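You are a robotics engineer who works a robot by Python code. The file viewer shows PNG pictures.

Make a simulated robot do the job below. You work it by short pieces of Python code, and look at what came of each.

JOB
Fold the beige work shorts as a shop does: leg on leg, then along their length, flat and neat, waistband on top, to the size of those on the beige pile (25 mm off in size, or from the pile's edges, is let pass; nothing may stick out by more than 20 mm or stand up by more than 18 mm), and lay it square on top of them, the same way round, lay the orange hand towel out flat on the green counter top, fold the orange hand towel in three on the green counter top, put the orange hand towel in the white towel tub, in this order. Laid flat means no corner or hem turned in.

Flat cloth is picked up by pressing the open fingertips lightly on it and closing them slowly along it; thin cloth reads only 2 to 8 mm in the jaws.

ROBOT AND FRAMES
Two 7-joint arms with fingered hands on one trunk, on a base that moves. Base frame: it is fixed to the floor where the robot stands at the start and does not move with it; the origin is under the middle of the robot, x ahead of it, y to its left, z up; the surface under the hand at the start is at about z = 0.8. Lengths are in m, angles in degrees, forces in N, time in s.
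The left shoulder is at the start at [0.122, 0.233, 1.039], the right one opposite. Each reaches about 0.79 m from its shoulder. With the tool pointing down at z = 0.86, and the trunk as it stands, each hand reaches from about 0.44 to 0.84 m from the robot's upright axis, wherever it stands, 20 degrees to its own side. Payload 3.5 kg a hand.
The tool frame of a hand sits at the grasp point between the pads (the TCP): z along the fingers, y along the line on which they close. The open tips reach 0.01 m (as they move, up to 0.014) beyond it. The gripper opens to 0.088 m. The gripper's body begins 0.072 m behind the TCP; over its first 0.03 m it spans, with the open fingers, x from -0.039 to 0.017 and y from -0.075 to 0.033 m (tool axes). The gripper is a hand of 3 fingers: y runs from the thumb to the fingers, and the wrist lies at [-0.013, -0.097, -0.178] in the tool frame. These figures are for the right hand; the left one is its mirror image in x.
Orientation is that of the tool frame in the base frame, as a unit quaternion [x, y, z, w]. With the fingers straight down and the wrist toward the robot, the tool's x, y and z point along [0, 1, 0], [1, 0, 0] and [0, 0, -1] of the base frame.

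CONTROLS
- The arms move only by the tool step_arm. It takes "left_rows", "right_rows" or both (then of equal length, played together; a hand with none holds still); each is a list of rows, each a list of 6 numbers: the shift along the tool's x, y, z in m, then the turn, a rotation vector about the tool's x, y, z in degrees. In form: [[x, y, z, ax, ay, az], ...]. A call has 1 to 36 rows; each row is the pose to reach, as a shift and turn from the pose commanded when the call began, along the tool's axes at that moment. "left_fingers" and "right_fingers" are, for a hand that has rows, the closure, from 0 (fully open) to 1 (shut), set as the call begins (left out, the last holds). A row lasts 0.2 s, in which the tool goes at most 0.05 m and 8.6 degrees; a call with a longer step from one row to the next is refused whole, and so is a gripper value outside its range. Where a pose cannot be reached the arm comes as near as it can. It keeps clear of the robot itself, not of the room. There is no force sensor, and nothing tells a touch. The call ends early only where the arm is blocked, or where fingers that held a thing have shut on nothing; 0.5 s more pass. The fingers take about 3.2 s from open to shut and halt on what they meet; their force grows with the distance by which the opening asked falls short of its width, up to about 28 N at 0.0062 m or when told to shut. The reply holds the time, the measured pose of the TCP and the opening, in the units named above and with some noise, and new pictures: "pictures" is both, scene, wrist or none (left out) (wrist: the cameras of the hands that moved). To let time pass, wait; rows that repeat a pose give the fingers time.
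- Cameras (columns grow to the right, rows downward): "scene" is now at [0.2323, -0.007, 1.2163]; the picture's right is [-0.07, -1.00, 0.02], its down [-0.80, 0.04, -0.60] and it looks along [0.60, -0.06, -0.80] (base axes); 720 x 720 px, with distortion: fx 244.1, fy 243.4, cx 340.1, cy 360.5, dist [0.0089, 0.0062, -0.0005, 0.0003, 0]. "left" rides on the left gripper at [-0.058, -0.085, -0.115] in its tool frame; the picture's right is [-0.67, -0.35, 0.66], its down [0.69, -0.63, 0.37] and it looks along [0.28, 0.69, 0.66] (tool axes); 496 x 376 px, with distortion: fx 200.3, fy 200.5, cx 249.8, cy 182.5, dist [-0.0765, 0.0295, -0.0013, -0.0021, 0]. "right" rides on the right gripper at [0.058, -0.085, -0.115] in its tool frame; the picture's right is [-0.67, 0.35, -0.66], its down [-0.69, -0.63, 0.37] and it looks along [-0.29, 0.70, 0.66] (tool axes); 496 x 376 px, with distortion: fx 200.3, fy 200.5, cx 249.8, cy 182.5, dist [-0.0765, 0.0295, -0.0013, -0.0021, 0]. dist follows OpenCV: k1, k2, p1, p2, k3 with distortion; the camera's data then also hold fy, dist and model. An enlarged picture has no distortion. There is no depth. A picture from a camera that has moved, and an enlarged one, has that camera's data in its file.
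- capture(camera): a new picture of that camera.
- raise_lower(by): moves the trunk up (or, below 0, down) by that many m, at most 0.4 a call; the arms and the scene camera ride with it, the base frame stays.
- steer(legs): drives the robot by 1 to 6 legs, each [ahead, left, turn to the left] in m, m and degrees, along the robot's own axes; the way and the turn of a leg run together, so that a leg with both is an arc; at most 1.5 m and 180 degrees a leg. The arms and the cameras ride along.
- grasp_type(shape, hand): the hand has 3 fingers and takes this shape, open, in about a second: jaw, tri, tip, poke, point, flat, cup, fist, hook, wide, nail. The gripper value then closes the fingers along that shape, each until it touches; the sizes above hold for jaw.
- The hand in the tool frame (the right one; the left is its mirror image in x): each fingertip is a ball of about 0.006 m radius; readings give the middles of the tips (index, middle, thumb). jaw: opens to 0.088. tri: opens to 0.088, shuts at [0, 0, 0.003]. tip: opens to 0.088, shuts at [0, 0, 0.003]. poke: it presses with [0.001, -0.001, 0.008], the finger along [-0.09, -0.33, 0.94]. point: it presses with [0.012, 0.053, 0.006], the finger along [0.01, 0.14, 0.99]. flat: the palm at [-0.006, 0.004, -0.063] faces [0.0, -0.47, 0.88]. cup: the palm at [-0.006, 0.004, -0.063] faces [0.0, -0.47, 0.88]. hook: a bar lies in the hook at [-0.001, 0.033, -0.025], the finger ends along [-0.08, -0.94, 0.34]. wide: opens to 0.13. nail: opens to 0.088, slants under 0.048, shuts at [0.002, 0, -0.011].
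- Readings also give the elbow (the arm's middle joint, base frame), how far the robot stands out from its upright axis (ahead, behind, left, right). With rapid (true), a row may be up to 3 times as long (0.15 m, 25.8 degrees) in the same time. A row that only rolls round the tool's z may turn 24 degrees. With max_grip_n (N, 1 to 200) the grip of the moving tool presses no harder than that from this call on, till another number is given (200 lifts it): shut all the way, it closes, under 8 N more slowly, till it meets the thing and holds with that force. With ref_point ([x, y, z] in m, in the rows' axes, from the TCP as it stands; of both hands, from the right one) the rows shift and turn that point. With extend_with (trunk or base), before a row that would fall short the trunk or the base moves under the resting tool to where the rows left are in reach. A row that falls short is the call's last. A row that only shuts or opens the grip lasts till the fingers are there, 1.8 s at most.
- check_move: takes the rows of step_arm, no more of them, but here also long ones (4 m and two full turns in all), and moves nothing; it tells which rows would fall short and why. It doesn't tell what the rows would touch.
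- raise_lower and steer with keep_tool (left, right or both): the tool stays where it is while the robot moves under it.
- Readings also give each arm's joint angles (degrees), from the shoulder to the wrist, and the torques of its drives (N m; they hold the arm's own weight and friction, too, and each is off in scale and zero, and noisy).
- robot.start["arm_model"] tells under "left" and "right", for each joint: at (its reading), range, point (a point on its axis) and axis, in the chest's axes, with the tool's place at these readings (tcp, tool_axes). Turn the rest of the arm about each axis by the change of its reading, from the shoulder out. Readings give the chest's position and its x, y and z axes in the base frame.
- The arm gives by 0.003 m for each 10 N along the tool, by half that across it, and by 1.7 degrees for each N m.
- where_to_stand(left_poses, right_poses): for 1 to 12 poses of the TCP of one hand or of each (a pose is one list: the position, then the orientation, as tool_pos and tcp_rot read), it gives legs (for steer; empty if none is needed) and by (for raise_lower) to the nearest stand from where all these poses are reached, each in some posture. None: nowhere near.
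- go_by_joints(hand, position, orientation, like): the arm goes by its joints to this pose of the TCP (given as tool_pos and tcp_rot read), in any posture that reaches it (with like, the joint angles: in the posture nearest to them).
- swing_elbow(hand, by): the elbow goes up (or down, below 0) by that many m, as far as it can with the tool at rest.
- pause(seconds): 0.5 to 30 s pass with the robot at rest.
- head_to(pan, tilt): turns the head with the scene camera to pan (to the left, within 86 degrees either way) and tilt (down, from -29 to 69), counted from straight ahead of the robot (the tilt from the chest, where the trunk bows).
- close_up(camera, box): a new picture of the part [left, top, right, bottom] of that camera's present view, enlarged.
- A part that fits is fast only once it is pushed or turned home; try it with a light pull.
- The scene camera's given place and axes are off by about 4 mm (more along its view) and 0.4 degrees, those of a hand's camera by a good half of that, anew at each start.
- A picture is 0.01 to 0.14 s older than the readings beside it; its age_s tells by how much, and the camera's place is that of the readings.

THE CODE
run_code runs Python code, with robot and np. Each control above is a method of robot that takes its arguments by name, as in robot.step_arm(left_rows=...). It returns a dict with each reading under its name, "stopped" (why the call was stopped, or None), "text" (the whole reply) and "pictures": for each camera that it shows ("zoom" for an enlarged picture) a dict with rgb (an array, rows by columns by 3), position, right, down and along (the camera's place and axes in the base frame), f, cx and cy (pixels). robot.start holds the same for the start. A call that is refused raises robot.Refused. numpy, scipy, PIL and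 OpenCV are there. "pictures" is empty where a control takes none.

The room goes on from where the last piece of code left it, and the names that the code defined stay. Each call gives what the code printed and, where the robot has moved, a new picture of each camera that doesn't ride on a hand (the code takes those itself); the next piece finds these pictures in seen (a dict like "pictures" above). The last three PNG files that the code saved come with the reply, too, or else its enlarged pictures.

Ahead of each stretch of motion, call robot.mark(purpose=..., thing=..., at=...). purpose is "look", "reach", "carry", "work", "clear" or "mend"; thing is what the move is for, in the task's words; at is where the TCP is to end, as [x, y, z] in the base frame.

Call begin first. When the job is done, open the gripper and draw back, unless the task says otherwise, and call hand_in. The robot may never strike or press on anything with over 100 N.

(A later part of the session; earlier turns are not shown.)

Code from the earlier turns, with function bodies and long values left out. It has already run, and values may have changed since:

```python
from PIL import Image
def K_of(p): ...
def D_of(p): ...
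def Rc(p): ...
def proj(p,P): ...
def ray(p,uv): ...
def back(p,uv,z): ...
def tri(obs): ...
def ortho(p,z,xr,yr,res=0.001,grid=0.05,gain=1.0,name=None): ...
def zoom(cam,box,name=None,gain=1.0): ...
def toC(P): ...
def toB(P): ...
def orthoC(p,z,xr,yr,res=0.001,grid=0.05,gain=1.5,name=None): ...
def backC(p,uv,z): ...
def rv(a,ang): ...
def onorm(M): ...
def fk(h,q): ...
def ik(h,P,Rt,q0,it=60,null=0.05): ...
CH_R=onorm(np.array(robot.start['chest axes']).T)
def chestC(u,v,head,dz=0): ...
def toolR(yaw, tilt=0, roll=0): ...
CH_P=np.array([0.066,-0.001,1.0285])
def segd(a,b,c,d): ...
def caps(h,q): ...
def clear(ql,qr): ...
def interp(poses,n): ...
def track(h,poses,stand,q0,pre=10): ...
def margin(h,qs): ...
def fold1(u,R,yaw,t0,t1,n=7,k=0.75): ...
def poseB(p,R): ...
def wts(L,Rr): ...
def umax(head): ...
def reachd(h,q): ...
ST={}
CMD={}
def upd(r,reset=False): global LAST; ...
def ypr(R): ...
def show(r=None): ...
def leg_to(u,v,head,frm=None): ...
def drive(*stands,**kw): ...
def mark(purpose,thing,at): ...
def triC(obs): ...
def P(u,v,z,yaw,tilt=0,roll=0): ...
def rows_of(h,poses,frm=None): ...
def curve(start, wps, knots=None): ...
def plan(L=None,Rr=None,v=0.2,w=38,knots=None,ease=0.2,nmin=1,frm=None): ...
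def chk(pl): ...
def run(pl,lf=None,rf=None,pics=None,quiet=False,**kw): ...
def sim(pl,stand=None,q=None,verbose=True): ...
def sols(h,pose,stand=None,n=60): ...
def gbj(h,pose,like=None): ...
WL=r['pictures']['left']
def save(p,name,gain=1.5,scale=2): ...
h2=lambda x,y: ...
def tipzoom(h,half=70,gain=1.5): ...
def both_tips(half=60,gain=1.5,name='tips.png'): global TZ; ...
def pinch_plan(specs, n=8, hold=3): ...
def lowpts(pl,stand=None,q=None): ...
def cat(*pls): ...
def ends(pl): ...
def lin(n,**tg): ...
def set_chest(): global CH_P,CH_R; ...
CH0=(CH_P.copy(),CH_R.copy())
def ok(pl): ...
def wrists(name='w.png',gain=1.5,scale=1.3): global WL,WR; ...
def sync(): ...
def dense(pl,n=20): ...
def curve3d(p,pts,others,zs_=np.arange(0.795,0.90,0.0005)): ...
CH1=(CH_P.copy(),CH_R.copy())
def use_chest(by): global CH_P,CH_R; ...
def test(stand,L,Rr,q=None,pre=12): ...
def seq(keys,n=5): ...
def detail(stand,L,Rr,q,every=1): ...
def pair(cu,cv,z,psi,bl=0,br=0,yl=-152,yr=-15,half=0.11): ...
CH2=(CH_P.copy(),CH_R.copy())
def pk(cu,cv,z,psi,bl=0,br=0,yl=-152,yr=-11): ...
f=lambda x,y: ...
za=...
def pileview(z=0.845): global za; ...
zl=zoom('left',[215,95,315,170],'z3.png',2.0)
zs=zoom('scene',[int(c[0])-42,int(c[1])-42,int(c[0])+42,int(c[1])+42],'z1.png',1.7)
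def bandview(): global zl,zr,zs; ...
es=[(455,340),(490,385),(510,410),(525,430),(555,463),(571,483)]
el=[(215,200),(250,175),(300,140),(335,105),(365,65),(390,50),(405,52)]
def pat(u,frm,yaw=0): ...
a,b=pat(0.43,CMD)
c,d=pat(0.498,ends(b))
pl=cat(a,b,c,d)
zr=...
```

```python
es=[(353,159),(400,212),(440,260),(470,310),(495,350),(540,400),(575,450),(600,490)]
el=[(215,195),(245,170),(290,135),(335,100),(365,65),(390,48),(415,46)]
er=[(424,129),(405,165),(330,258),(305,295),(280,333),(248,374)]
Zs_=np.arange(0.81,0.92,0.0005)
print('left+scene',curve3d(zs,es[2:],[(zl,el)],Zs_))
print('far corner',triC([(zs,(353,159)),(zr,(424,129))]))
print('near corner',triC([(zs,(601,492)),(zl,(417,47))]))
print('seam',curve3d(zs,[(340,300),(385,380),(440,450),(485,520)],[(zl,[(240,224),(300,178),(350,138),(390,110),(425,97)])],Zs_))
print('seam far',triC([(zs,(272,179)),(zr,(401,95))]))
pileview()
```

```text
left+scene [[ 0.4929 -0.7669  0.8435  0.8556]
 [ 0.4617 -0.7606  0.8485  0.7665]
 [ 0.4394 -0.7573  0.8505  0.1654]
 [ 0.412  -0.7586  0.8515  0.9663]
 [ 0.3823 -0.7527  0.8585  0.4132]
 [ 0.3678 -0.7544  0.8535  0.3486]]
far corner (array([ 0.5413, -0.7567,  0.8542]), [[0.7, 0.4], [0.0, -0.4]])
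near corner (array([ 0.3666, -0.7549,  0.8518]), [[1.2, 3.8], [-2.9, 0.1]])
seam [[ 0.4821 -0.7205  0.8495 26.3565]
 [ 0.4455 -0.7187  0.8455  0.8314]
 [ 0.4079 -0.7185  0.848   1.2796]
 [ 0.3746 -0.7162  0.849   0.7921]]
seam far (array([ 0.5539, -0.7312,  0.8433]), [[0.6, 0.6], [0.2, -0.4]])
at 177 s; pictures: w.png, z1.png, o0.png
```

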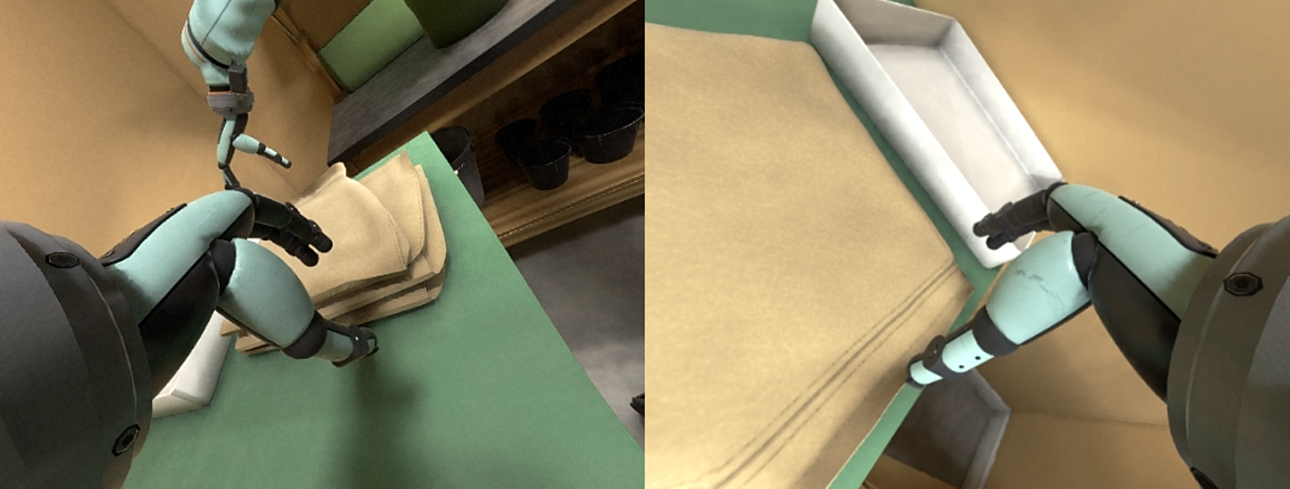

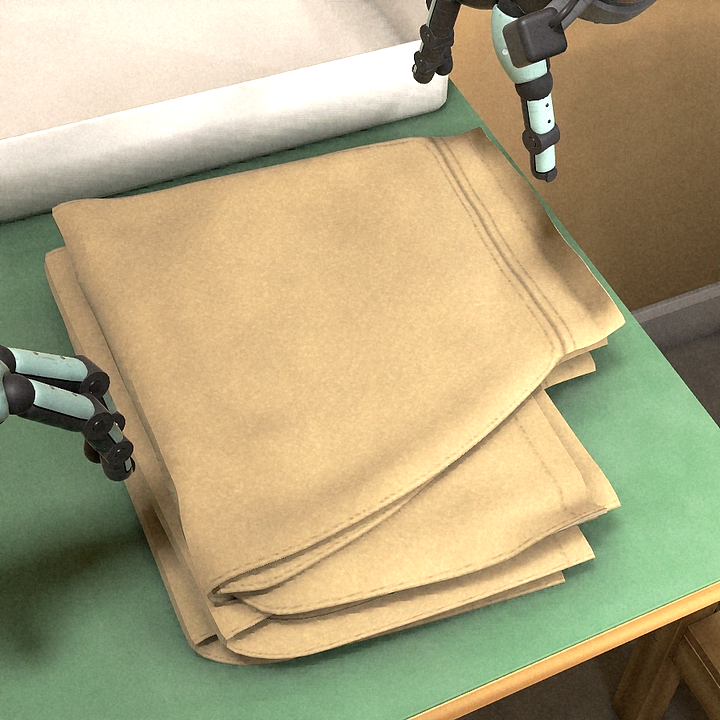

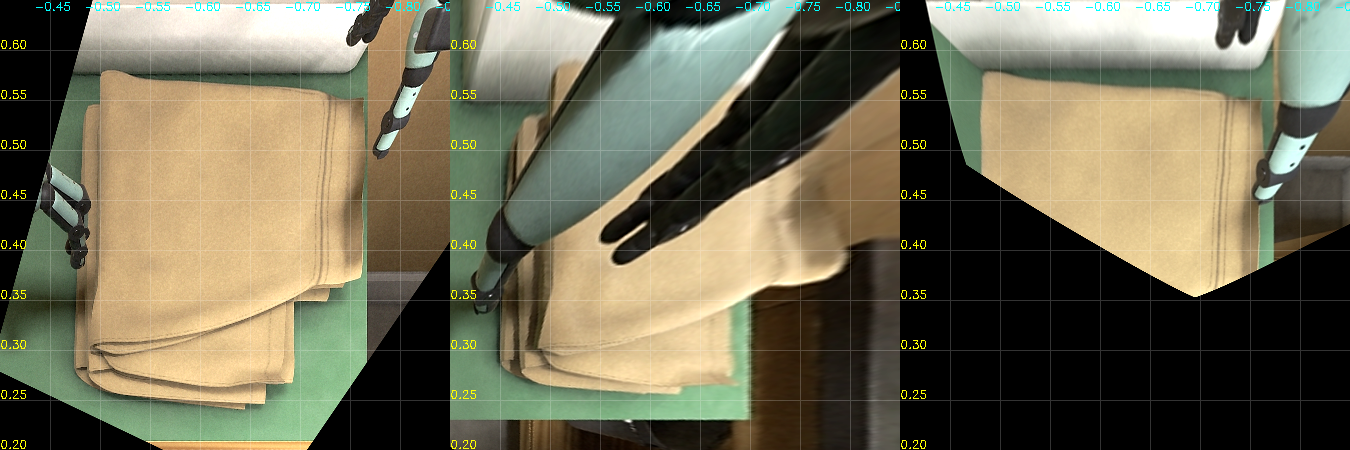

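```python
zr=zoom('right',[0,0,180,136],'z2.png',1.3)
c=proj(WL,toB([0.42,-0.49,0.84]))[0]; print(c)
zl=zoom('left',[160,170,350,290],'z3.png',1.4)
print('near fold',triC([(za,(213,594)),(WL,(408/1.3,270/1.3))]))
print('hem',triC([(za,(621,506)),(WL,(405/1.3,154/1.3))]))
```

```text
[235.8839 239.7141]
near fold (array([ 0.3052, -0.4927,  0.838 ]), [[0.3, 4.3], [-1.8, -0.3]])
hem (array([ 0.2711, -0.6973,  0.8326]), [[0.6, 3.8], [-1.1, -0.0]])
at 179 s; pictures: z2.png, z3.png
```

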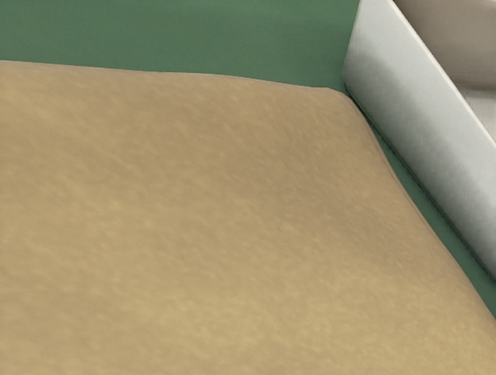

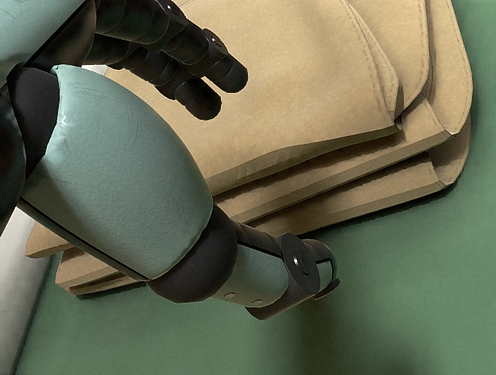

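```python
print('far fold corner',triC([(za,(53,208)),(zr,(335,90)),(zl,(27,245))]))
print('far fold corner',triC([(za,(53,208)),(zr,(335,90))]))
print('pile far fold corner',triC([(za,(46,255)),(zl,(60,268))]))
# silhouette of the fold seen from the right hand, cut at v=-0.505
for uv in [(20,62),(150,71),(250,79),(330,88)]:
    d=toC(ray(zr,[uv])[0]); o=toC(zr['position']); t=(-0.508-o[1])/d[1]; print((o+d*t).round(3))
```

```text
far fold corner (array([ 0.559 , -0.4999,  0.8598]), [[1.2, 1.9], [-0.4, 2.1], [-3.0, 0.3]])
far fold corner (array([ 0.5594, -0.4996,  0.8607]), [[0.2, 0.4], [0.4, -0.4]])
pile far fold corner (array([ 0.5479, -0.4896,  0.8374]), [[3.7, 3.2], [-3.8, 1.5]])
[ 0.464 -0.508  0.87 ]
[ 0.492 -0.508  0.87 ]
[ 0.52  -0.508  0.87 ]
[ 0.549 -0.508  0.869]
at 179 s; pictures: none, as the robot has not moved
```

```python
mark('work','beige work shorts',[0.5,-0.512,0.85])
p1=plan(L=[P(0.36,-0.30,0.97,-45),P(0.42,-0.17,1.0,-10)],Rr=[P(0.495,-0.60,0.915,5),P(0.50,-0.513,0.895,0)],v=0.18)
def press(u,v,frm,z=0.8495,top=0.885):
    a=plan(Rr=[P(u,v,z,0)],frm=frm,v=0.06,ease=0.3); a={'right':a['right']+[a['right'][-1]]*2}
    return a
a=press(0.50,-0.512,ends(p1))
b=plan(Rr=[P(0.497,-0.512,0.88,0),P(0.455,-0.511,0.885,0),P(0.452,-0.511,0.8495,0)],frm=ends(a),v=0.08); b={'right':b['right']+[b['right'][-1]]*2}
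lowpts(p1)
if ok(p1):
    r=run(p1); 
    if ok(cat(a,b)):
        r=run(a); both_tips(half=90,name='t1.png')
        r=run(b)
        r=run(plan(Rr=[P(0.452,-0.513,0.885,0),P(0.46,-0.54,0.93,3)],v=0.1))
        pileview()
```

```text
left err 0.000 margin [ 70.  60.  61.  35.  60. 101. 104.] end [100.  63. -85. 102.  91. -63.  68.]
   right err 0.000 margin [103.  59.  89.  41.  80.  76.  78.] end [ 67.  56. -58.  98.  70. -88.  94.]
   clear [0.206 0.236] end [0.229 0.293]
    left [[0.12, 0.05, 1.22], [0.32, -0.14, 1.18], [0.32, -0.14, 1.18], [0.4, -0.16, 1.08], [0.42, -0.17, 1.0], [0.32, -0.21, 1.12]]
    right [[0.25, -0.77, 1.08], [0.4, -0.53, 1.08], [0.4, -0.53, 1.08], [0.48, -0.52, 0.98], [0.5, -0.51, 0.9], [0.41, -0.46, 1.01]]
12 rows ['every row is in reach']
t 182.6 stopped None base [-0.124 -0.401  9.9  ] trunk [-0.218, 0.236]
  left [ 0.4196 -0.1692  0.9999] [-10.1, 0.0, 0.2] w 0.0555 err [-0.4  0.8 -0.1] q [102.6, 63.3, -89.2, 102.8, 90.1, -60.9, 68.0] tq [13.05, 3.49, 5.52, -1.17, -0.04, 0.08, 0.02]
  right [ 0.5003 -0.5121  0.8949] [0.1, 0.1, 0.1] w 0.0813 err [ 0.3  0.9 -0.1] q [66.6, 56.0, -57.6, 98.0, 69.5, -88.1, 93.6] tq [17.01, 6.22, 5.09, 1.41, -0.24, 0.06, 0.0]
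19 rows ['every row is in reach']
t 184.5 stopped None base [-0.124 -0.401  9.9  ] trunk [-0.218, 0.236]
  left [ 0.4192 -0.1691  1.0001] [-10.1, 0.0, 0.2] w 0.0555 err [-0.8  0.9  0.1] q [102.8, 63.4, -89.1, 102.9, 90.3, -61.0, 68.0] tq [12.3, 3.03, 5.4, -1.78, -0.01, 0.13, -0.02]
  right [ 0.5004 -0.5109  0.8504] [0.1, 0.0, 0.2] w 0.0813 err [0.4 1.1 0.9] q [63.8, 53.7, -60.4, 95.1, 63.1, -82.5, 93.3] tq [15.55, 5.19, 4.12, 0.79, -0.11, 0.05, -0.09]
t 188.2 stopped None base [-0.124 -0.401  9.9  ] trunk [-0.218, 0.236]
  left [ 0.4193 -0.1691  0.9999] [-10.1, 0.0, 0.2] w 0.0555 err [-0.7  0.9 -0.1] q [102.8, 63.3, -89.1, 102.8, 90.3, -61.0, 68.0] tq [13.11, 3.24, 5.56, -1.16, -0.09, 0.12, 0.01]
  right [ 0.4521 -0.5105  0.8505] [0.1, -0.1, 0.1] w 0.0823 err [0.1 0.5 1. ] q [60.6, 57.3, -60.5, 107.4, 62.6, -89.0, 102.5] tq [13.72, 5.93, 3.97, 1.18, -0.09, -0.1, -0.02]
t 189.9 stopped None base [-0.124 -0.401  9.9  ] trunk [-0.218, 0.236]
  left [ 0.4196 -0.1694  0.9999] [-10.1, 0.0, 0.2] w 0.0555 err [-0.4  0.6 -0.1] q [102.8, 63.4, -89.1, 102.8, 90.3, -61.1, 68.0] tq [12.95, 2.91, 5.57, -1.3, -0.05, 0.11, -0.02]
  right [ 0.4605 -0.5397  0.9301] [2.9, 0.0, 0.2] w 0.0796 err [0.5 0.3 0.1] q [65.4, 66.4, -54.7, 111.2, 75.6, -90.2, 94.6] tq [16.13, 6.58, 5.1, 0.75, -0.18, 0.01, -0.03]
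at 191 s; pictures: scene, w.png, z1.png, o0.png
```

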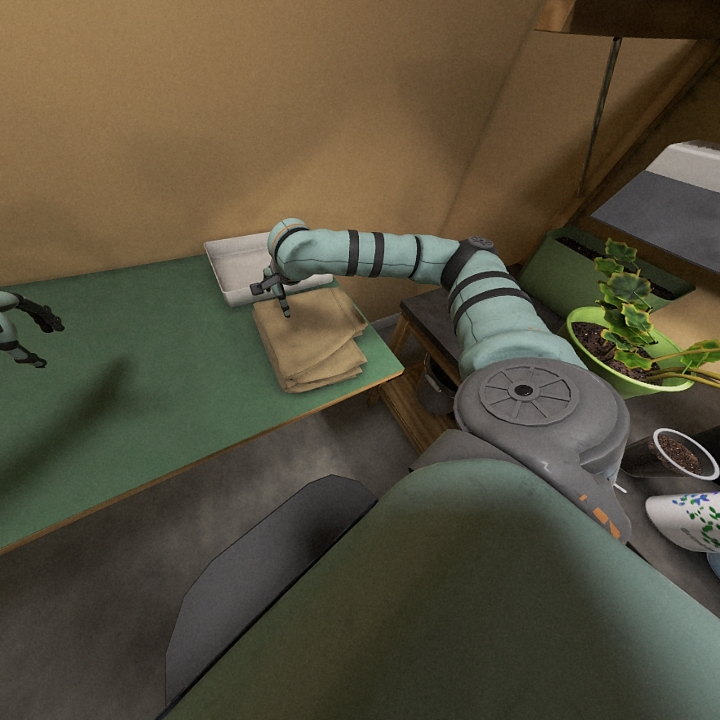

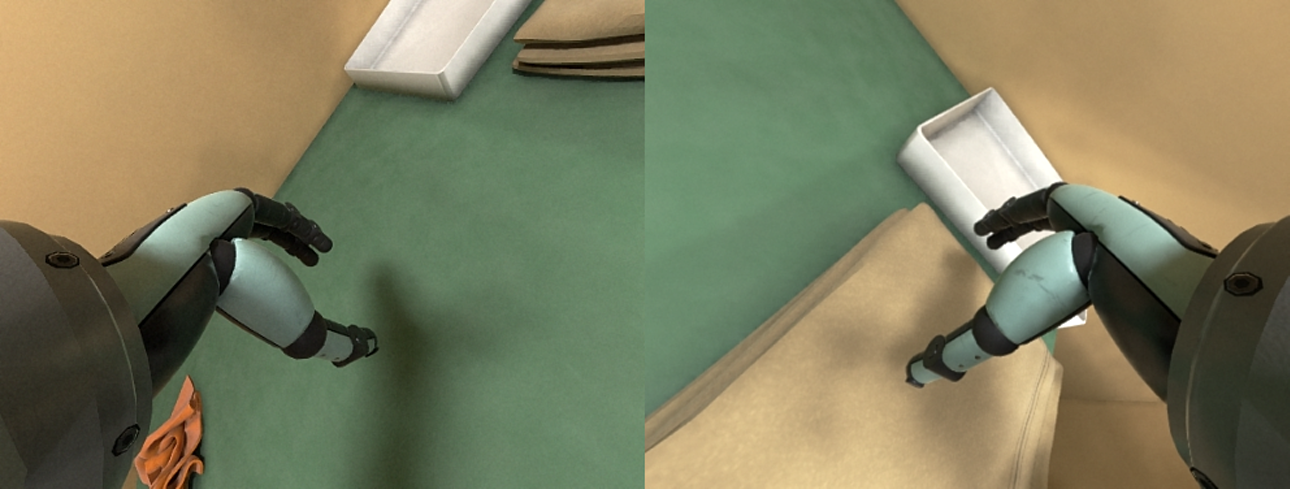

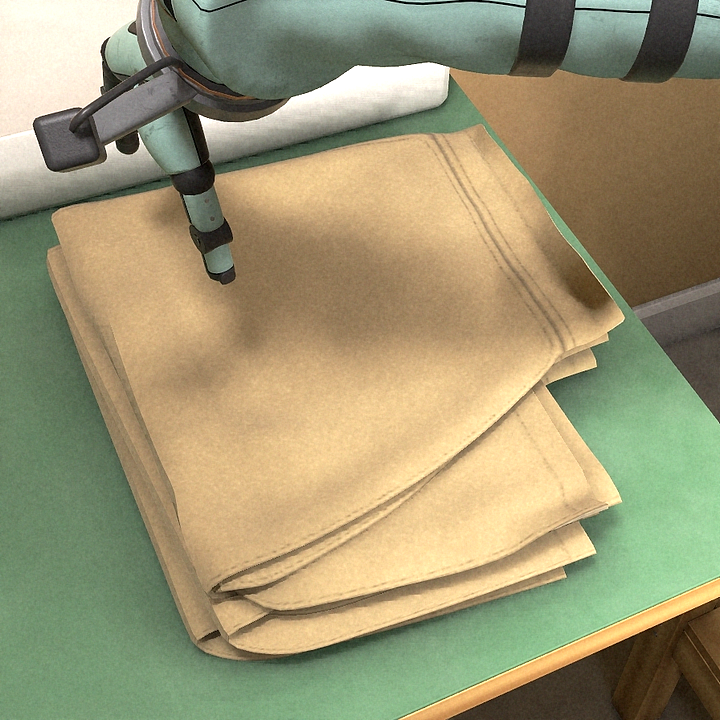

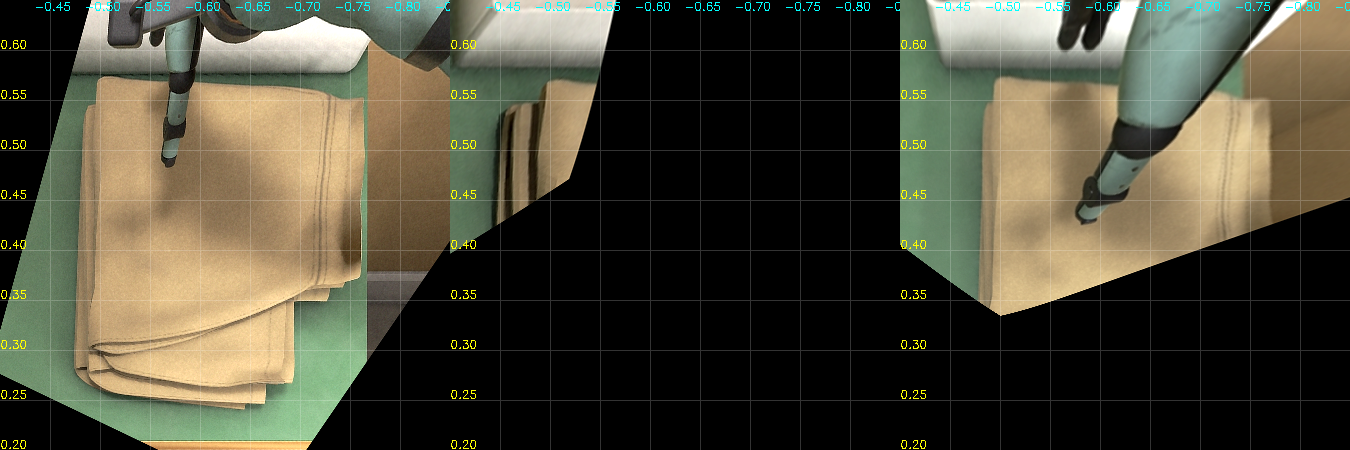

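```python
zl=zoom('left',[385,0,496,84],'z3.png',1.8)
zr=zoom('right',[110,140,290,276])
Image.fromarray(np.clip(zr['rgb']*1.3,0,255).astype(np.uint8)).save('z2.png')
```

```text
at 193 s; pictures: z3.png, z2.png
```

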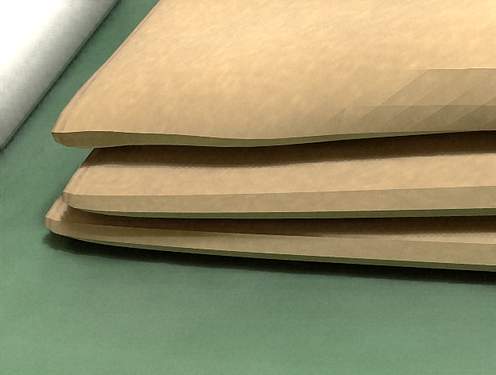

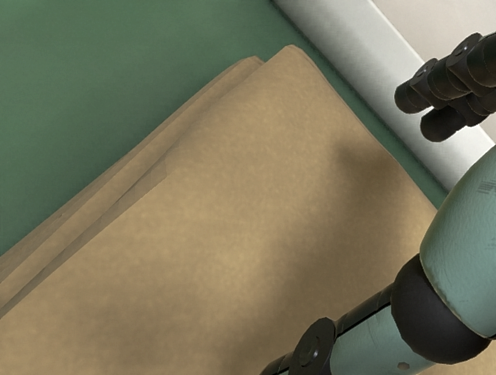

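```python
print('far fold corner',triC([(za,(53,212)),(zr,(290,46)),(zl,(53,135))]))
mark('reach','orange hand towel',[0.6,0.4,0.85])
r=drive((-0.05,0.13,15))
r=upd(robot.head_to(pan=12,tilt=45),True)
ST1=r['pictures']['scene']; wrists()
c=proj(ST1,toB([0.63,0.44,0.83]))[0]; print(c)
T1=zoom('scene',[int(c[0])-60,int(c[1])-60,int(c[0])+60,int(c[1])+60],'z1.png',1.6)
```

```text
far fold corner (array([ 0.5691, -0.4973,  0.8446]), [[-1.5, 4.8], [1.4, 1.7], [-3.9, -5.4]])
t 197.0 stopped None base [-0.052  0.127 15.1  ] trunk [-0.218, 0.236]
  left [0.4706 0.4067 0.9994] [-4.7, -0.0, 0.0] w 0.0555 err [0. 0. 0.] q [102.7, 63.4, -89.0, 102.8, 90.4, -60.9, 67.9] tq [12.99, 3.9, 5.43, -1.2, -0.13, 0.09, 0.07]
  right [0.5454 0.042  0.9297] [8.1, 0.1, 0.1] w 0.0796 err [0. 0. 0.] q [65.5, 66.3, -54.8, 111.2, 75.6, -90.3, 94.7] tq [15.94, 6.61, 5.11, 1.07, -0.23, -0.05, 0.04]
[348.9663 303.566 ]
at 200 s; pictures: scene, w.png, z1.png
```

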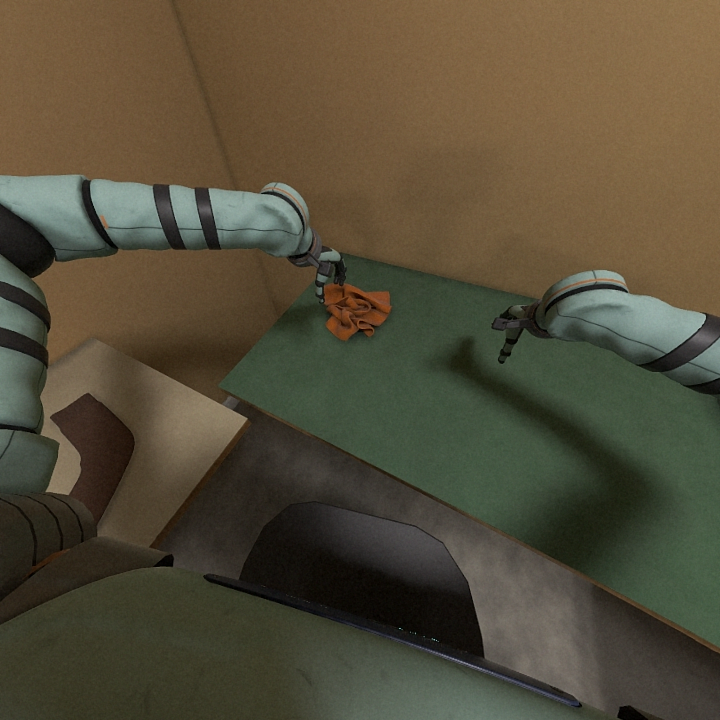

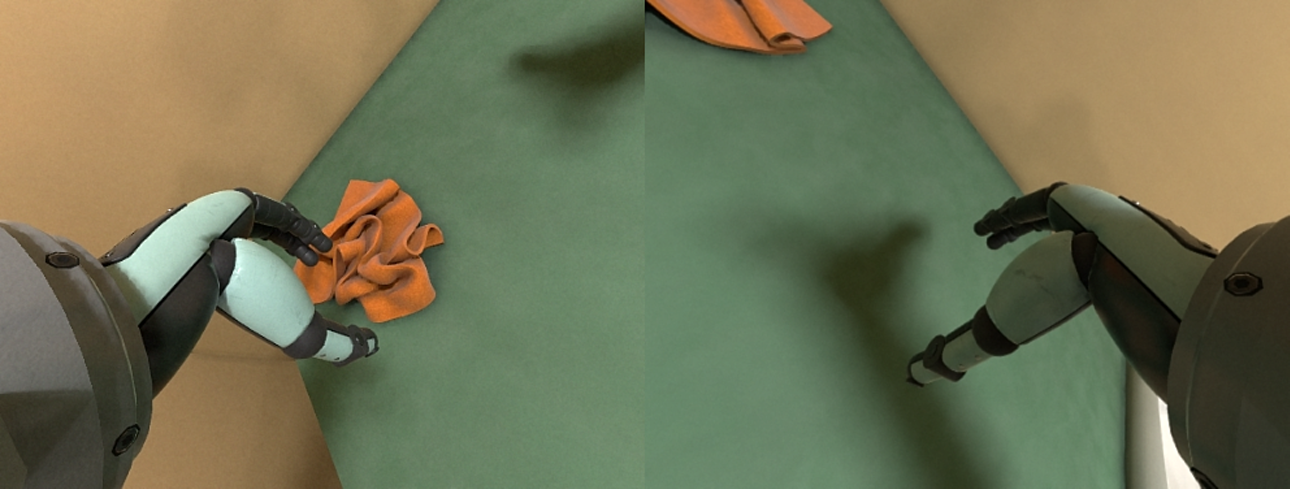

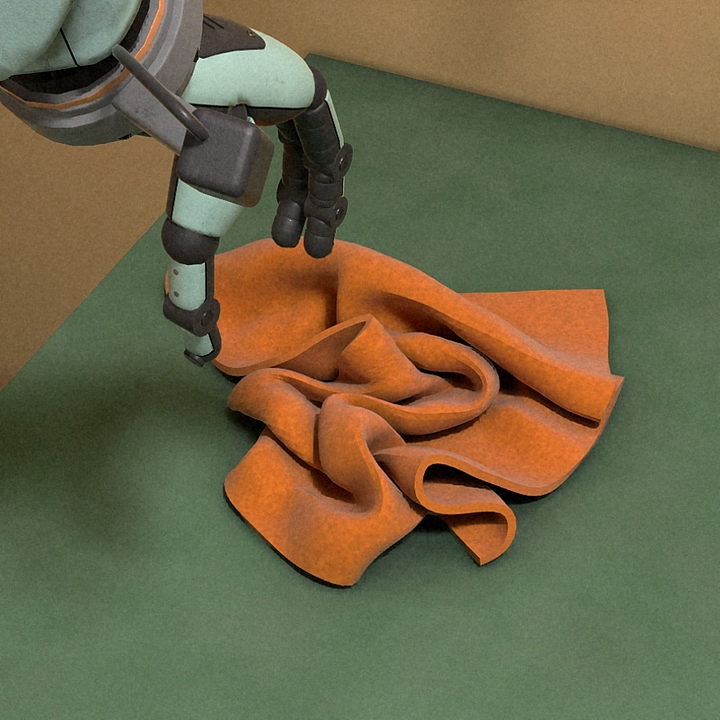

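```python
T2=zoom('scene',[335,280,400,345],'z1.png',1.7)
T3=zoom('left',[218,130,350,255],'z2.png',1.4)
T4=zoom('right',[0,0,160,60],'z3.png',1.4)
```

```text
at 202 s; pictures: z1.png, z2.png, z3.png
```

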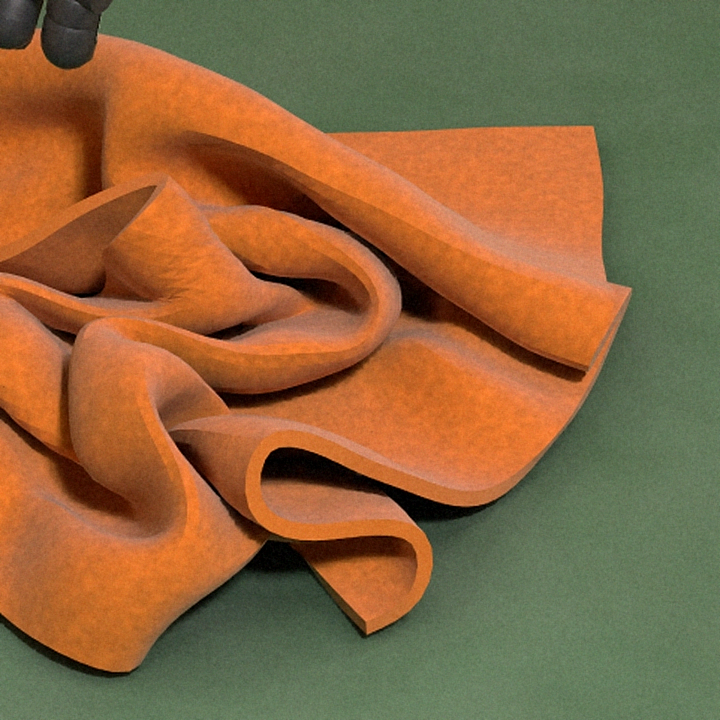

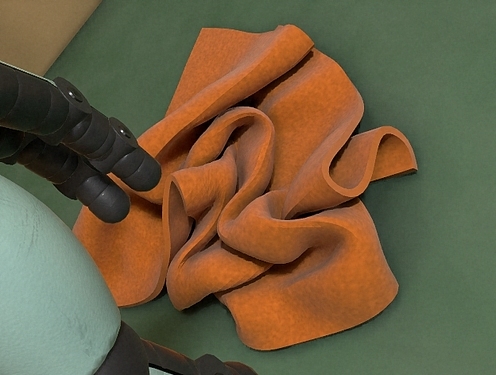

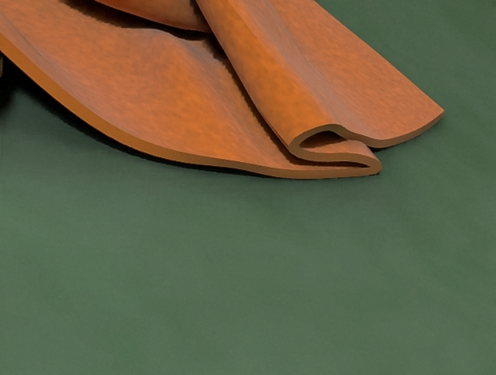

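```python
print('A',triC([(T2,(594,127)),(T3,(202,29)),(T4,(444,111))]))
print('B',triC([(T2,(366,628)),(T3,(416,170))]))
hs=[(594,127),(603,190),(604,270),(607,283),(612,290),(630,290),(612,335),(585,368)]
hem_s=[(580,400),(540,460),(490,497),(430,490),(370,465),(320,440),(280,437),(256,465),(255,505),(285,530),(340,528),(400,528),(423,555),(420,595),(395,618),(368,628)]
hem_l=[(315,52),(345,75),(362,100),(358,122),(340,148),(330,170),(336,188),(352,193),(367,178),(376,150),(386,131),(402,138),(413,155),(416,170)]
C=curve3d(T2,hem_s,[(T3,hem_l)],np.arange(0.795,0.88,0.0005)); print(C)
print('len',np.linalg.norm(np.diff(C[:,:3],axis=0),axis=1).sum())
print('side edge from B',curve3d(T2,[(345,605),(320,578),(300,552)],[(T3,[(416,172),(390,177),(370,181)])],np.arange(0.795,0.88,0.0005)))
print('side edge from A',backC(T2,[(594,127),(480,128),(335,133)],0.805))
print('Z',triC([(T2,(630,290)),(T4,(335,128))]),triC([(T2,(585,368)),(T4,(293,150))]),backC(T4,[(380,168),(375,143)],0.806))
a=orthoC(T1,0.81,(0.45,0.85),(0.25,0.65),res=0.0007,grid=0.05);b=orthoC(T3,0.81,(0.45,0.85),(0.25,0.65),res=0.0007,grid=0.05)
Image.fromarray(np.hstack([a,b])).save('o0.png')
```

```text
A (array([0.7666, 0.3569, 0.805 ]), [[-2.7, 4.2], [-1.7, -2.1], [-0.9, 1.1]])
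B (array([0.5419, 0.3383, 0.811 ]), [[-3.7, 2.2], [-0.3, -2.1]])
[[0.6563 0.3195 0.802  0.122 ]
 [0.6266 0.3206 0.8045 0.8125]
 [0.6011 0.326  0.811  0.4833]
 [0.5775 0.3356 0.831  0.1513]
 [0.5591 0.3461 0.852  0.5527]
 [0.5465 0.3552 0.868  0.5238]
 [0.5419 0.3639 0.8695 0.3044]
 [0.5428 0.3704 0.8565 0.4899]
 [0.5437 0.3706 0.8415 0.2045]
 [0.5425 0.3616 0.8375 0.2879]
 [0.5169 0.3374 0.8725 0.5197]
 [0.5527 0.3344 0.8405 1.3779]
 [0.5675 0.3323 0.8175 2.2062]
 [0.5625 0.3303 0.808  0.1607]
 [0.5517 0.333  0.8085 0.388 ]
 [0.5433 0.3373 0.811  0.3101]]
len 0.3477860812591642
side edge from B [[0.5312 0.3398 0.8305 3.2311]
 [0.527  0.3454 0.842  0.0645]
 [0.5393 0.3559 0.835  0.0566]]
side edge from A [[0.7689 0.3569 0.805 ]
 [0.754  0.3884 0.805 ]
 [0.7334 0.4281 0.805 ]]
Z (array([0.6673, 0.3136, 0.8333]), [[-1.4, 6.8], [2.9, -3.4]]) (array([0.6555, 0.3194, 0.8147]), [[-0.0, 0.1], [0.0, -0.0]]) [[0.6985 0.3202 0.806 ]
 [0.7069 0.3339 0.806 ]]
at 202 s; pictures: o0.png
```

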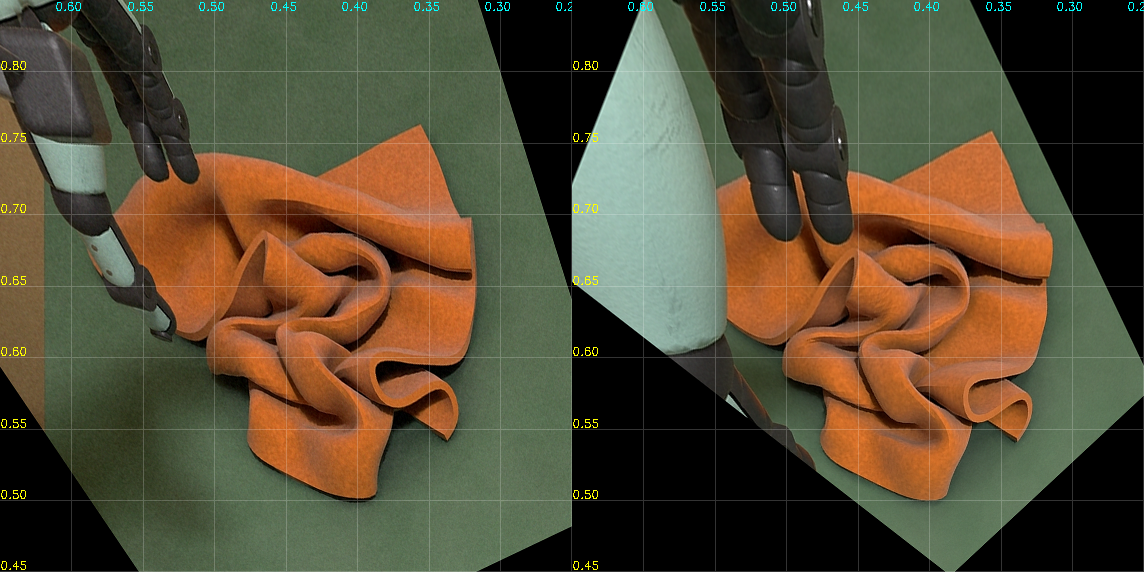

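```python
def use_chest(by):
    global CH_P,CH_R
    xs=[-0.08,0,0.1]; 
    Ps=np.array([CH1[0],CH0[0],CH2[0]]); pit=[26.4,17.15,8.84]
    f=lambda ys:np.polyval(np.polyfit(xs,ys,2),by)
    CH_P=np.array([f(Ps[:,0]),0,f(Ps[:,2])]); CH_R=rv([0,1,0],np.radians(f(pit)))
qn={'left':ST['qleft'],'right':ST['qright']}
for by in (0,-0.05,-0.08):
    use_chest(by)
    for st in [(-0.02,0.16,0,0),(-0.025,0.17,-8,0),(-0.025,0.17,8,0)]:
        s,q=test(st,[P(0.746,0.356,0.81,-66,0,15)],[P(0.556,0.34,0.81,-5,0,18)],q=qn,pre=15)
        print(by,st,s,np.degrees([q['left'][3],q['right'][3]]).round())
print(toolR(-66,0,15)[:,2],toolR(-5,0,18)[:,2])
```

```text
0 (-0.02, 0.16, 0, 0) eL0.000 m36(j4) eR0.000 m31(j2) c0.03,0.19 elb[0.39 0.48 0.99][0.38 0.   0.95] [38. 75.]
0 (-0.025, 0.17, -8, 0) eL0.000 m45(j5) eR0.000 m21(j2) c0.05,0.16 elb[0.4  0.52 1.  ][0.34 0.02 0.96] [54. 63.]
0 (-0.025, 0.17, 8, 0) eL0.021 m20(j4) eR0.000 m43(j7) c0.02,0.22 elb[0.37 0.45 1.01][ 0.41 -0.    0.94] [22. 88.]
-0.05 (-0.02, 0.16, 0, 0) eL0.000 m46(j5) eR0.000 m36(j2) c0.05,0.16 elb[0.41 0.53 0.96][0.42 0.   0.92] [57. 83.]
-0.05 (-0.025, 0.17, -8, 0) eL0.000 m44(j5) eR0.000 m25(j2) c0.06,0.14 elb[0.41 0.55 0.97][0.38 0.01 0.93] [68. 71.]
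-0.05 (-0.025, 0.17, 8, 0) eL0.000 m29(j4) eR0.000 m33(j7) c0.02,0.18 elb[0.39 0.47 0.96][ 0.46 -0.    0.92] [31. 96.]
-0.08 (-0.02, 0.16, 0, 0) eL0.000 m44(j5) eR0.000 m35(j7) c0.06,0.13 elb[0.42 0.54 0.94][0.45 0.   0.92] [64. 87.]
-0.08 (-0.025, 0.17, -8, 0) eL0.000 m42(j5) eR0.000 m28(j2) c0.07,0.11 elb[0.42 0.56 0.95][0.4  0.01 0.92] [74. 75.]
-0.08 (-0.025, 0.17, 8, 0) eL0.000 m42(j4) eR0.000 m27(j7) c0.04,0.13 elb[0.4  0.51 0.93][0.48 0.   0.92] [ 44. 100.]
[ 0.2364  0.1053 -0.9659] [ 0.0269  0.3078 -0.9511]
at 202 s; pictures: none, as the robot has not moved
```

```python
r=drive((-0.03,0.165,-6))
r=upd(robot.raise_lower(by=-0.1,keep_tool='both'),True); show(); set_chest()
r=upd(robot.head_to(pan=22,tilt=42),True)
pl=plan(L=[P(0.68,0.35,0.95,-48,0,8),P(0.747,0.356,0.865,-66,0,15)],Rr=[P(0.50,0.15,0.94,-10,0,8),P(0.548,0.325,0.885,-5,0,16)],v=0.2)
lowpts(pl)
dn=lin(3,left=P(0.747,0.356,0.81,-66,0,15),right=P(0.556,0.34,0.81,-5,0,16),frm=ends(pl))
if ok(cat(pl,dn)):
    r=run(pl,lf=0.5,rf=0.42); wrists()
    both_tips(half=85,gain=1.3,name='t1.png')
```

```text
t 205.9 stopped None base [-0.028  0.163 -5.8  ] trunk [-0.218, 0.236]
  left [0.559  0.2382 0.9997] [-25.9, 0.1, 0.0] w 0.0555 err [0. 0. 0.] q [102.8, 63.4, -89.1, 102.9, 90.4, -61.0, 68.0] tq [12.42, 4.08, 5.47, -0.98, -0.13, 0.18, 0.02]
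  right [ 0.4977 -0.1291  0.9297] [-12.9, 0.1, 0.2] w 0.0796 err [0. 0. 0.] q [65.4, 66.4, -54.7, 111.3, 75.6, -90.3, 94.8] tq [16.29, 5.88, 4.99, 0.98, -0.19, -0.04, 0.04]
t 208.2 stopped None base [-0.028  0.163 -5.8  ] trunk [-0.118, 0.336]
  left [0.5576 0.238  1.0014] [-25.9, -0.1, -0.0] w 0.0555 err [0. 0. 0.] q [123.0, 72.6, -83.3, 108.5, 108.7, -76.6, 69.6] tq [10.62, 1.29, 5.13, -2.34, -0.16, 0.15, -0.01]
  right [ 0.4962 -0.1287  0.9313] [-12.9, -0.0, 0.3] w 0.0796 err [0. 0. 0.] q [83.6, 78.1, -47.1, 121.1, 98.5, -105.1, 101.8] tq [13.19, 4.92, 4.5, -0.62, -0.29, 0.12, -0.05]
[0.0653 0.0003 1.0281]
   left err 0.000 margin [ 48.  71.  65.  36.  43.  87. 104.] end [ 91.  54. -58.  49. 121. -71. -36.]
   right err 0.000 margin [57. 30. 78. 23. 62. 49. 36.] end [110.   7. -69.  70.  79. -92. 120.]
   clear [0.047 0.135] end [0.047 0.156]
    left [[0.4, 0.5, 1.02], [0.67, 0.43, 1.04], [0.67, 0.43, 1.04], [0.72, 0.37, 0.95], [0.74, 0.36, 0.87], [0.63, 0.4, 0.96]]
    right [[0.36, -0.0, 1.04], [0.44, 0.27, 1.06], [0.44, 0.27, 1.06], [0.52, 0.3, 0.96], [0.54, 0.33, 0.89], [0.46, 0.36, 1.01]]
18 rows ['every row is in reach']
t 214.0 stopped None base [-0.028  0.163 -5.8  ] trunk [-0.118, 0.336]
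  left [0.7478 0.3566 0.8654] [-66.0, 0.1, 14.8] w 0.0439 err [0.8 0.6 0.4] q [93.8, 55.4, -64.6, 49.9, 125.0, -67.7, -36.9] tq [15.22, 5.91, 4.14, -0.18, 0.3, 0.24, 0.02]
  right [0.5483 0.3247 0.8841] [-5.0, 0.1, 15.8] w 0.0507 err [ 0.3 -0.3 -0.9] q [106.5, 5.8, -64.1, 70.6, 75.5, -96.3, 119.5] tq [19.47, 3.35, 4.67, 0.77, -0.21, 0.12, -0.06]
at 214 s; pictures: scene, w.png, t1.png
```

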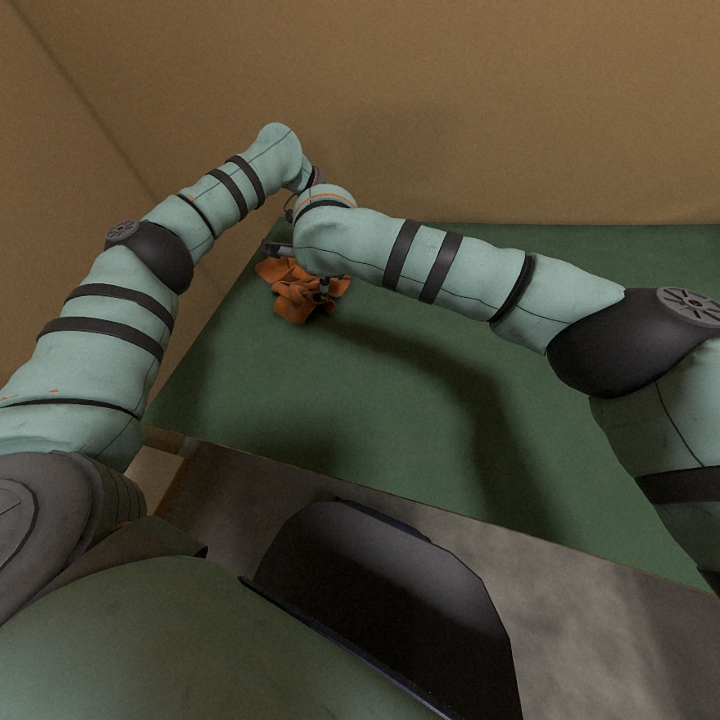

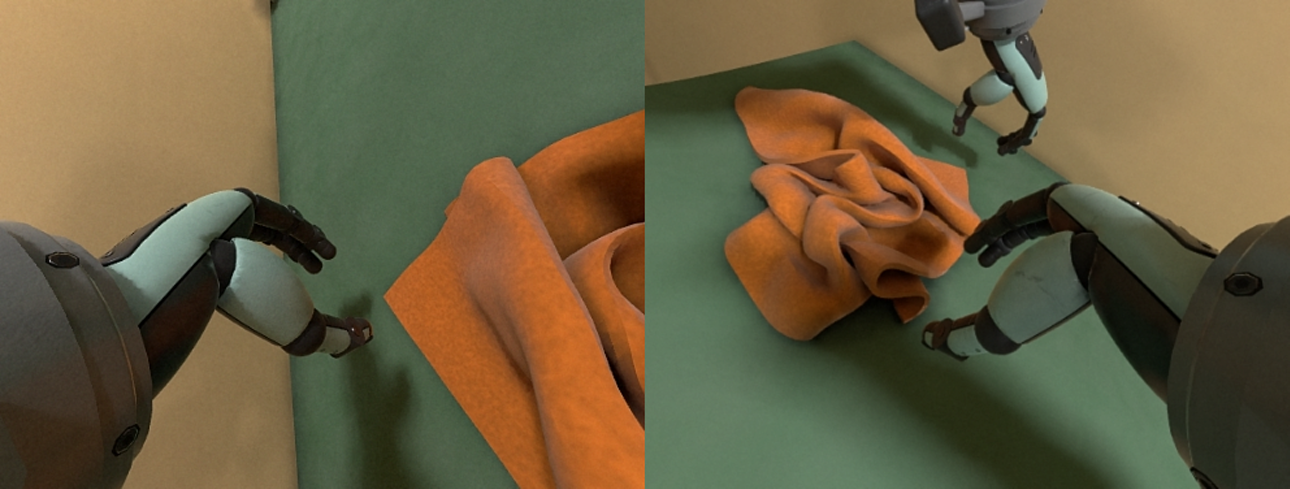

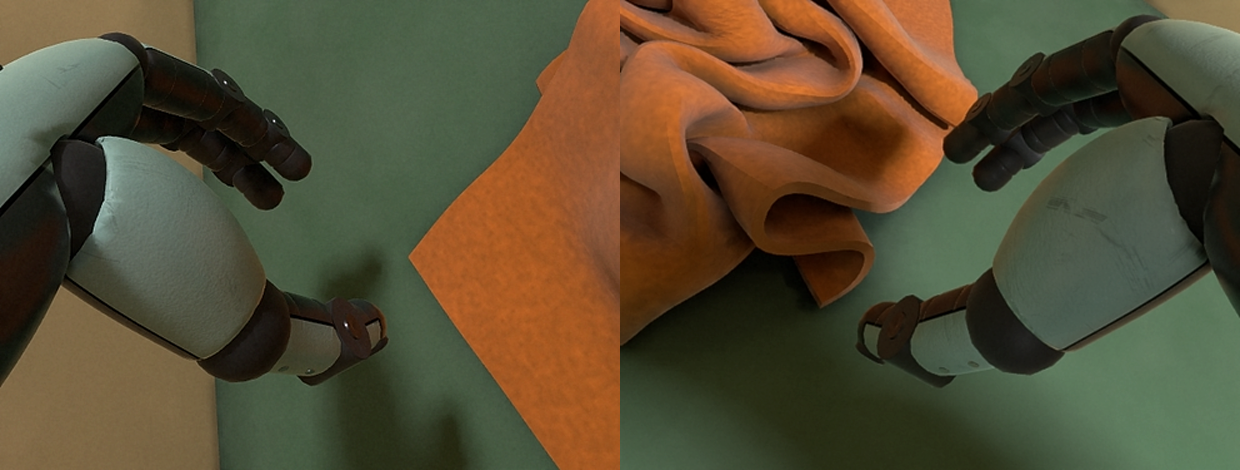

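```python
zr=zoom('right',[160,185,240,260],'z1.png',1.8)
print('A',triC([(T2,(594,127)),(WL,(385/1.3,296/1.3))]), backC(WL,[(385/1.3,296/1.3),(440/1.3,228/1.3),(480/1.3,430/1.3)],0.805))
```

```text
A (array([0.7622, 0.3563, 0.8081]), [[-4.6, 4.8], [-1.9, -0.6]]) [[0.7625 0.3567 0.805 ]
 [0.7043 0.3279 0.805 ]
 [0.7198 0.4409 0.805 ]]
at 214 s; pictures: z1.png
```

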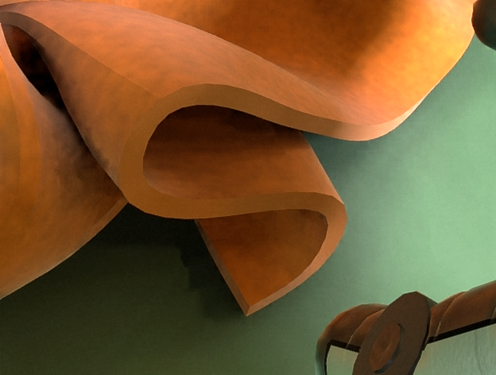

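```python
hem_r=[(400,125),(375,133),(330,128),(280,112),(230,95),(190,93),(155,115),(135,155),(135,190),(165,208),(220,207),(280,200),(325,203),(338,222),(325,255),(290,288),(249,311)]
C=curve3d(T2,hem_s[2:],[(zr,hem_r),(T3,hem_l)],np.arange(0.795,0.89,0.0005)); print(C)
print('len',np.linalg.norm(np.diff(C[:,:3],axis=0),axis=1).sum())
print('B',triC([(T2,(366,628)),(T3,(416,170)),(zr,(248,311))]))
print('side',curve3d(T2,[(345,605),(320,578),(300,552)],[(zr,[(248,312),(222,265),(197,220)])],np.arange(0.795,0.88,0.0005)))
```

```text
[[ 0.5963  0.3246  0.816   3.8744]
 [ 0.5804  0.3365  0.828   2.8967]
 [ 0.5678  0.3492  0.843   5.8236]
 [ 0.5572  0.3593  0.857   8.4728]
 [ 0.5491  0.3669  0.862   5.7186]
 [ 0.5381  0.3684  0.8615  4.9354]
 [ 0.5364  0.3676  0.8495 14.045 ]
 [ 0.5429  0.3617  0.837   1.052 ]
 [ 0.5495  0.3493  0.837   2.2718]
 [ 0.5587  0.3364  0.834   5.7715]
 [ 0.5689  0.3328  0.816   2.803 ]
 [ 0.5567  0.3285  0.8145  5.5079]
 [ 0.5486  0.332   0.812   3.6021]
 [ 0.542   0.3368  0.8125  6.2422]]
len 0.1990810289237368
B (array([0.5417, 0.3375, 0.8121]), [[-0.8, 0.9], [0.4, -3.7], [-8.9, 1.0]])
side [[ 0.5551  0.3484  0.803   0.3013]
 [ 0.5538  0.3555  0.8115  9.5357]
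 [ 0.5442  0.3578  0.8295 24.8083]]
at 214 s; pictures: none, as the robot has not moved
```

```python
GL=P(0.745,0.3495,0.8108,-64,4,15); GR=P(0.558,0.335,0.8115,75,-8,-40)
for nm,(p,R),tips in(('R',GR,[[0.005,0.024,0.003],[-0.009,0.024,0.003],[0,-0.024,0.002]]),('L',GL,[[-0.005,0.028,0.003],[0.009,0.028,0.003],[0,-0.028,0.002]])): print(nm,(p+np.array(tips)@R.T).round(4).tolist())
p1=plan(Rr=[P(0.515,0.31,0.865,45,-4,-15),P(0.512,0.332,0.825,75,-8,-40)],v=0.1,w=38)
p2=plan(Rr=[P(0.53,0.335,0.816,75,-8,-40),P(0.545,0.335,0.814,75,-8,-40)],frm=ends(p1),v=0.04)
pl=cat(p1,p2); lowpts(pl)
if ok(cat(pl,lin(2,right=GR,frm=ends(pl)))):
    r=run(pl,rf=0.59); wrists(); both_tips(half=60,gain=1.6,name='t1.png')
    S=robot.capture(camera='scene')['pictures']['scene']; c=proj(S,toB([0.56,0.34,0.82]))[0]
    zoom('scene',[int(c[0])-40,int(c[1])-40,int(c[0])+40,int(c[1])+40],'z1.png',1.7)
```

```text
R [[0.5625, 0.3592, 0.8094], [0.5725, 0.3552, 0.8183], [0.5531, 0.3119, 0.8066]]
L [[0.7535, 0.3229, 0.8047], [0.7657, 0.3286, 0.8083], [0.7332, 0.375, 0.8108]]
   right err 0.000 margin [64. 29. 66. 54. 88. 68. 53.] end [101.  10. -80.  82.  43. -60.  40.]
   clear [0.053 0.154] end [0.114 0.177]
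    right [[0.36, -0.03, 0.99], [0.41, 0.25, 0.95], [0.41, 0.25, 0.95], [0.49, 0.32, 0.88], [0.54, 0.34, 0.82], [0.4, 0.28, 0.86]]
24 rows ['every row is in reach']
t 218.7 stopped None base [-0.028  0.163 -5.8  ] trunk [-0.118, 0.336]
  left [0.7478 0.3568 0.8653] [-65.9, 0.0, 14.8] w 0.0439 err [0.8 0.8 0.3] q [93.7, 55.2, -64.6, 49.7, 125.1, -67.7, -37.1] tq [14.95, 6.06, 4.38, 0.28, 0.31, 0.32, 0.05]
  right [0.5455 0.3344 0.8133] [74.6, -7.8, -40.0] w 0.0357 err [ 0.5 -0.6 -0.7] q [101.4, 10.1, -81.6, 81.4, 42.9, -59.6, 41.5] tq [18.37, 3.38, 4.97, 0.91, -0.31, 0.05, 0.05]
at 219 s; pictures: scene, w.png, t1.png, z1.png
```

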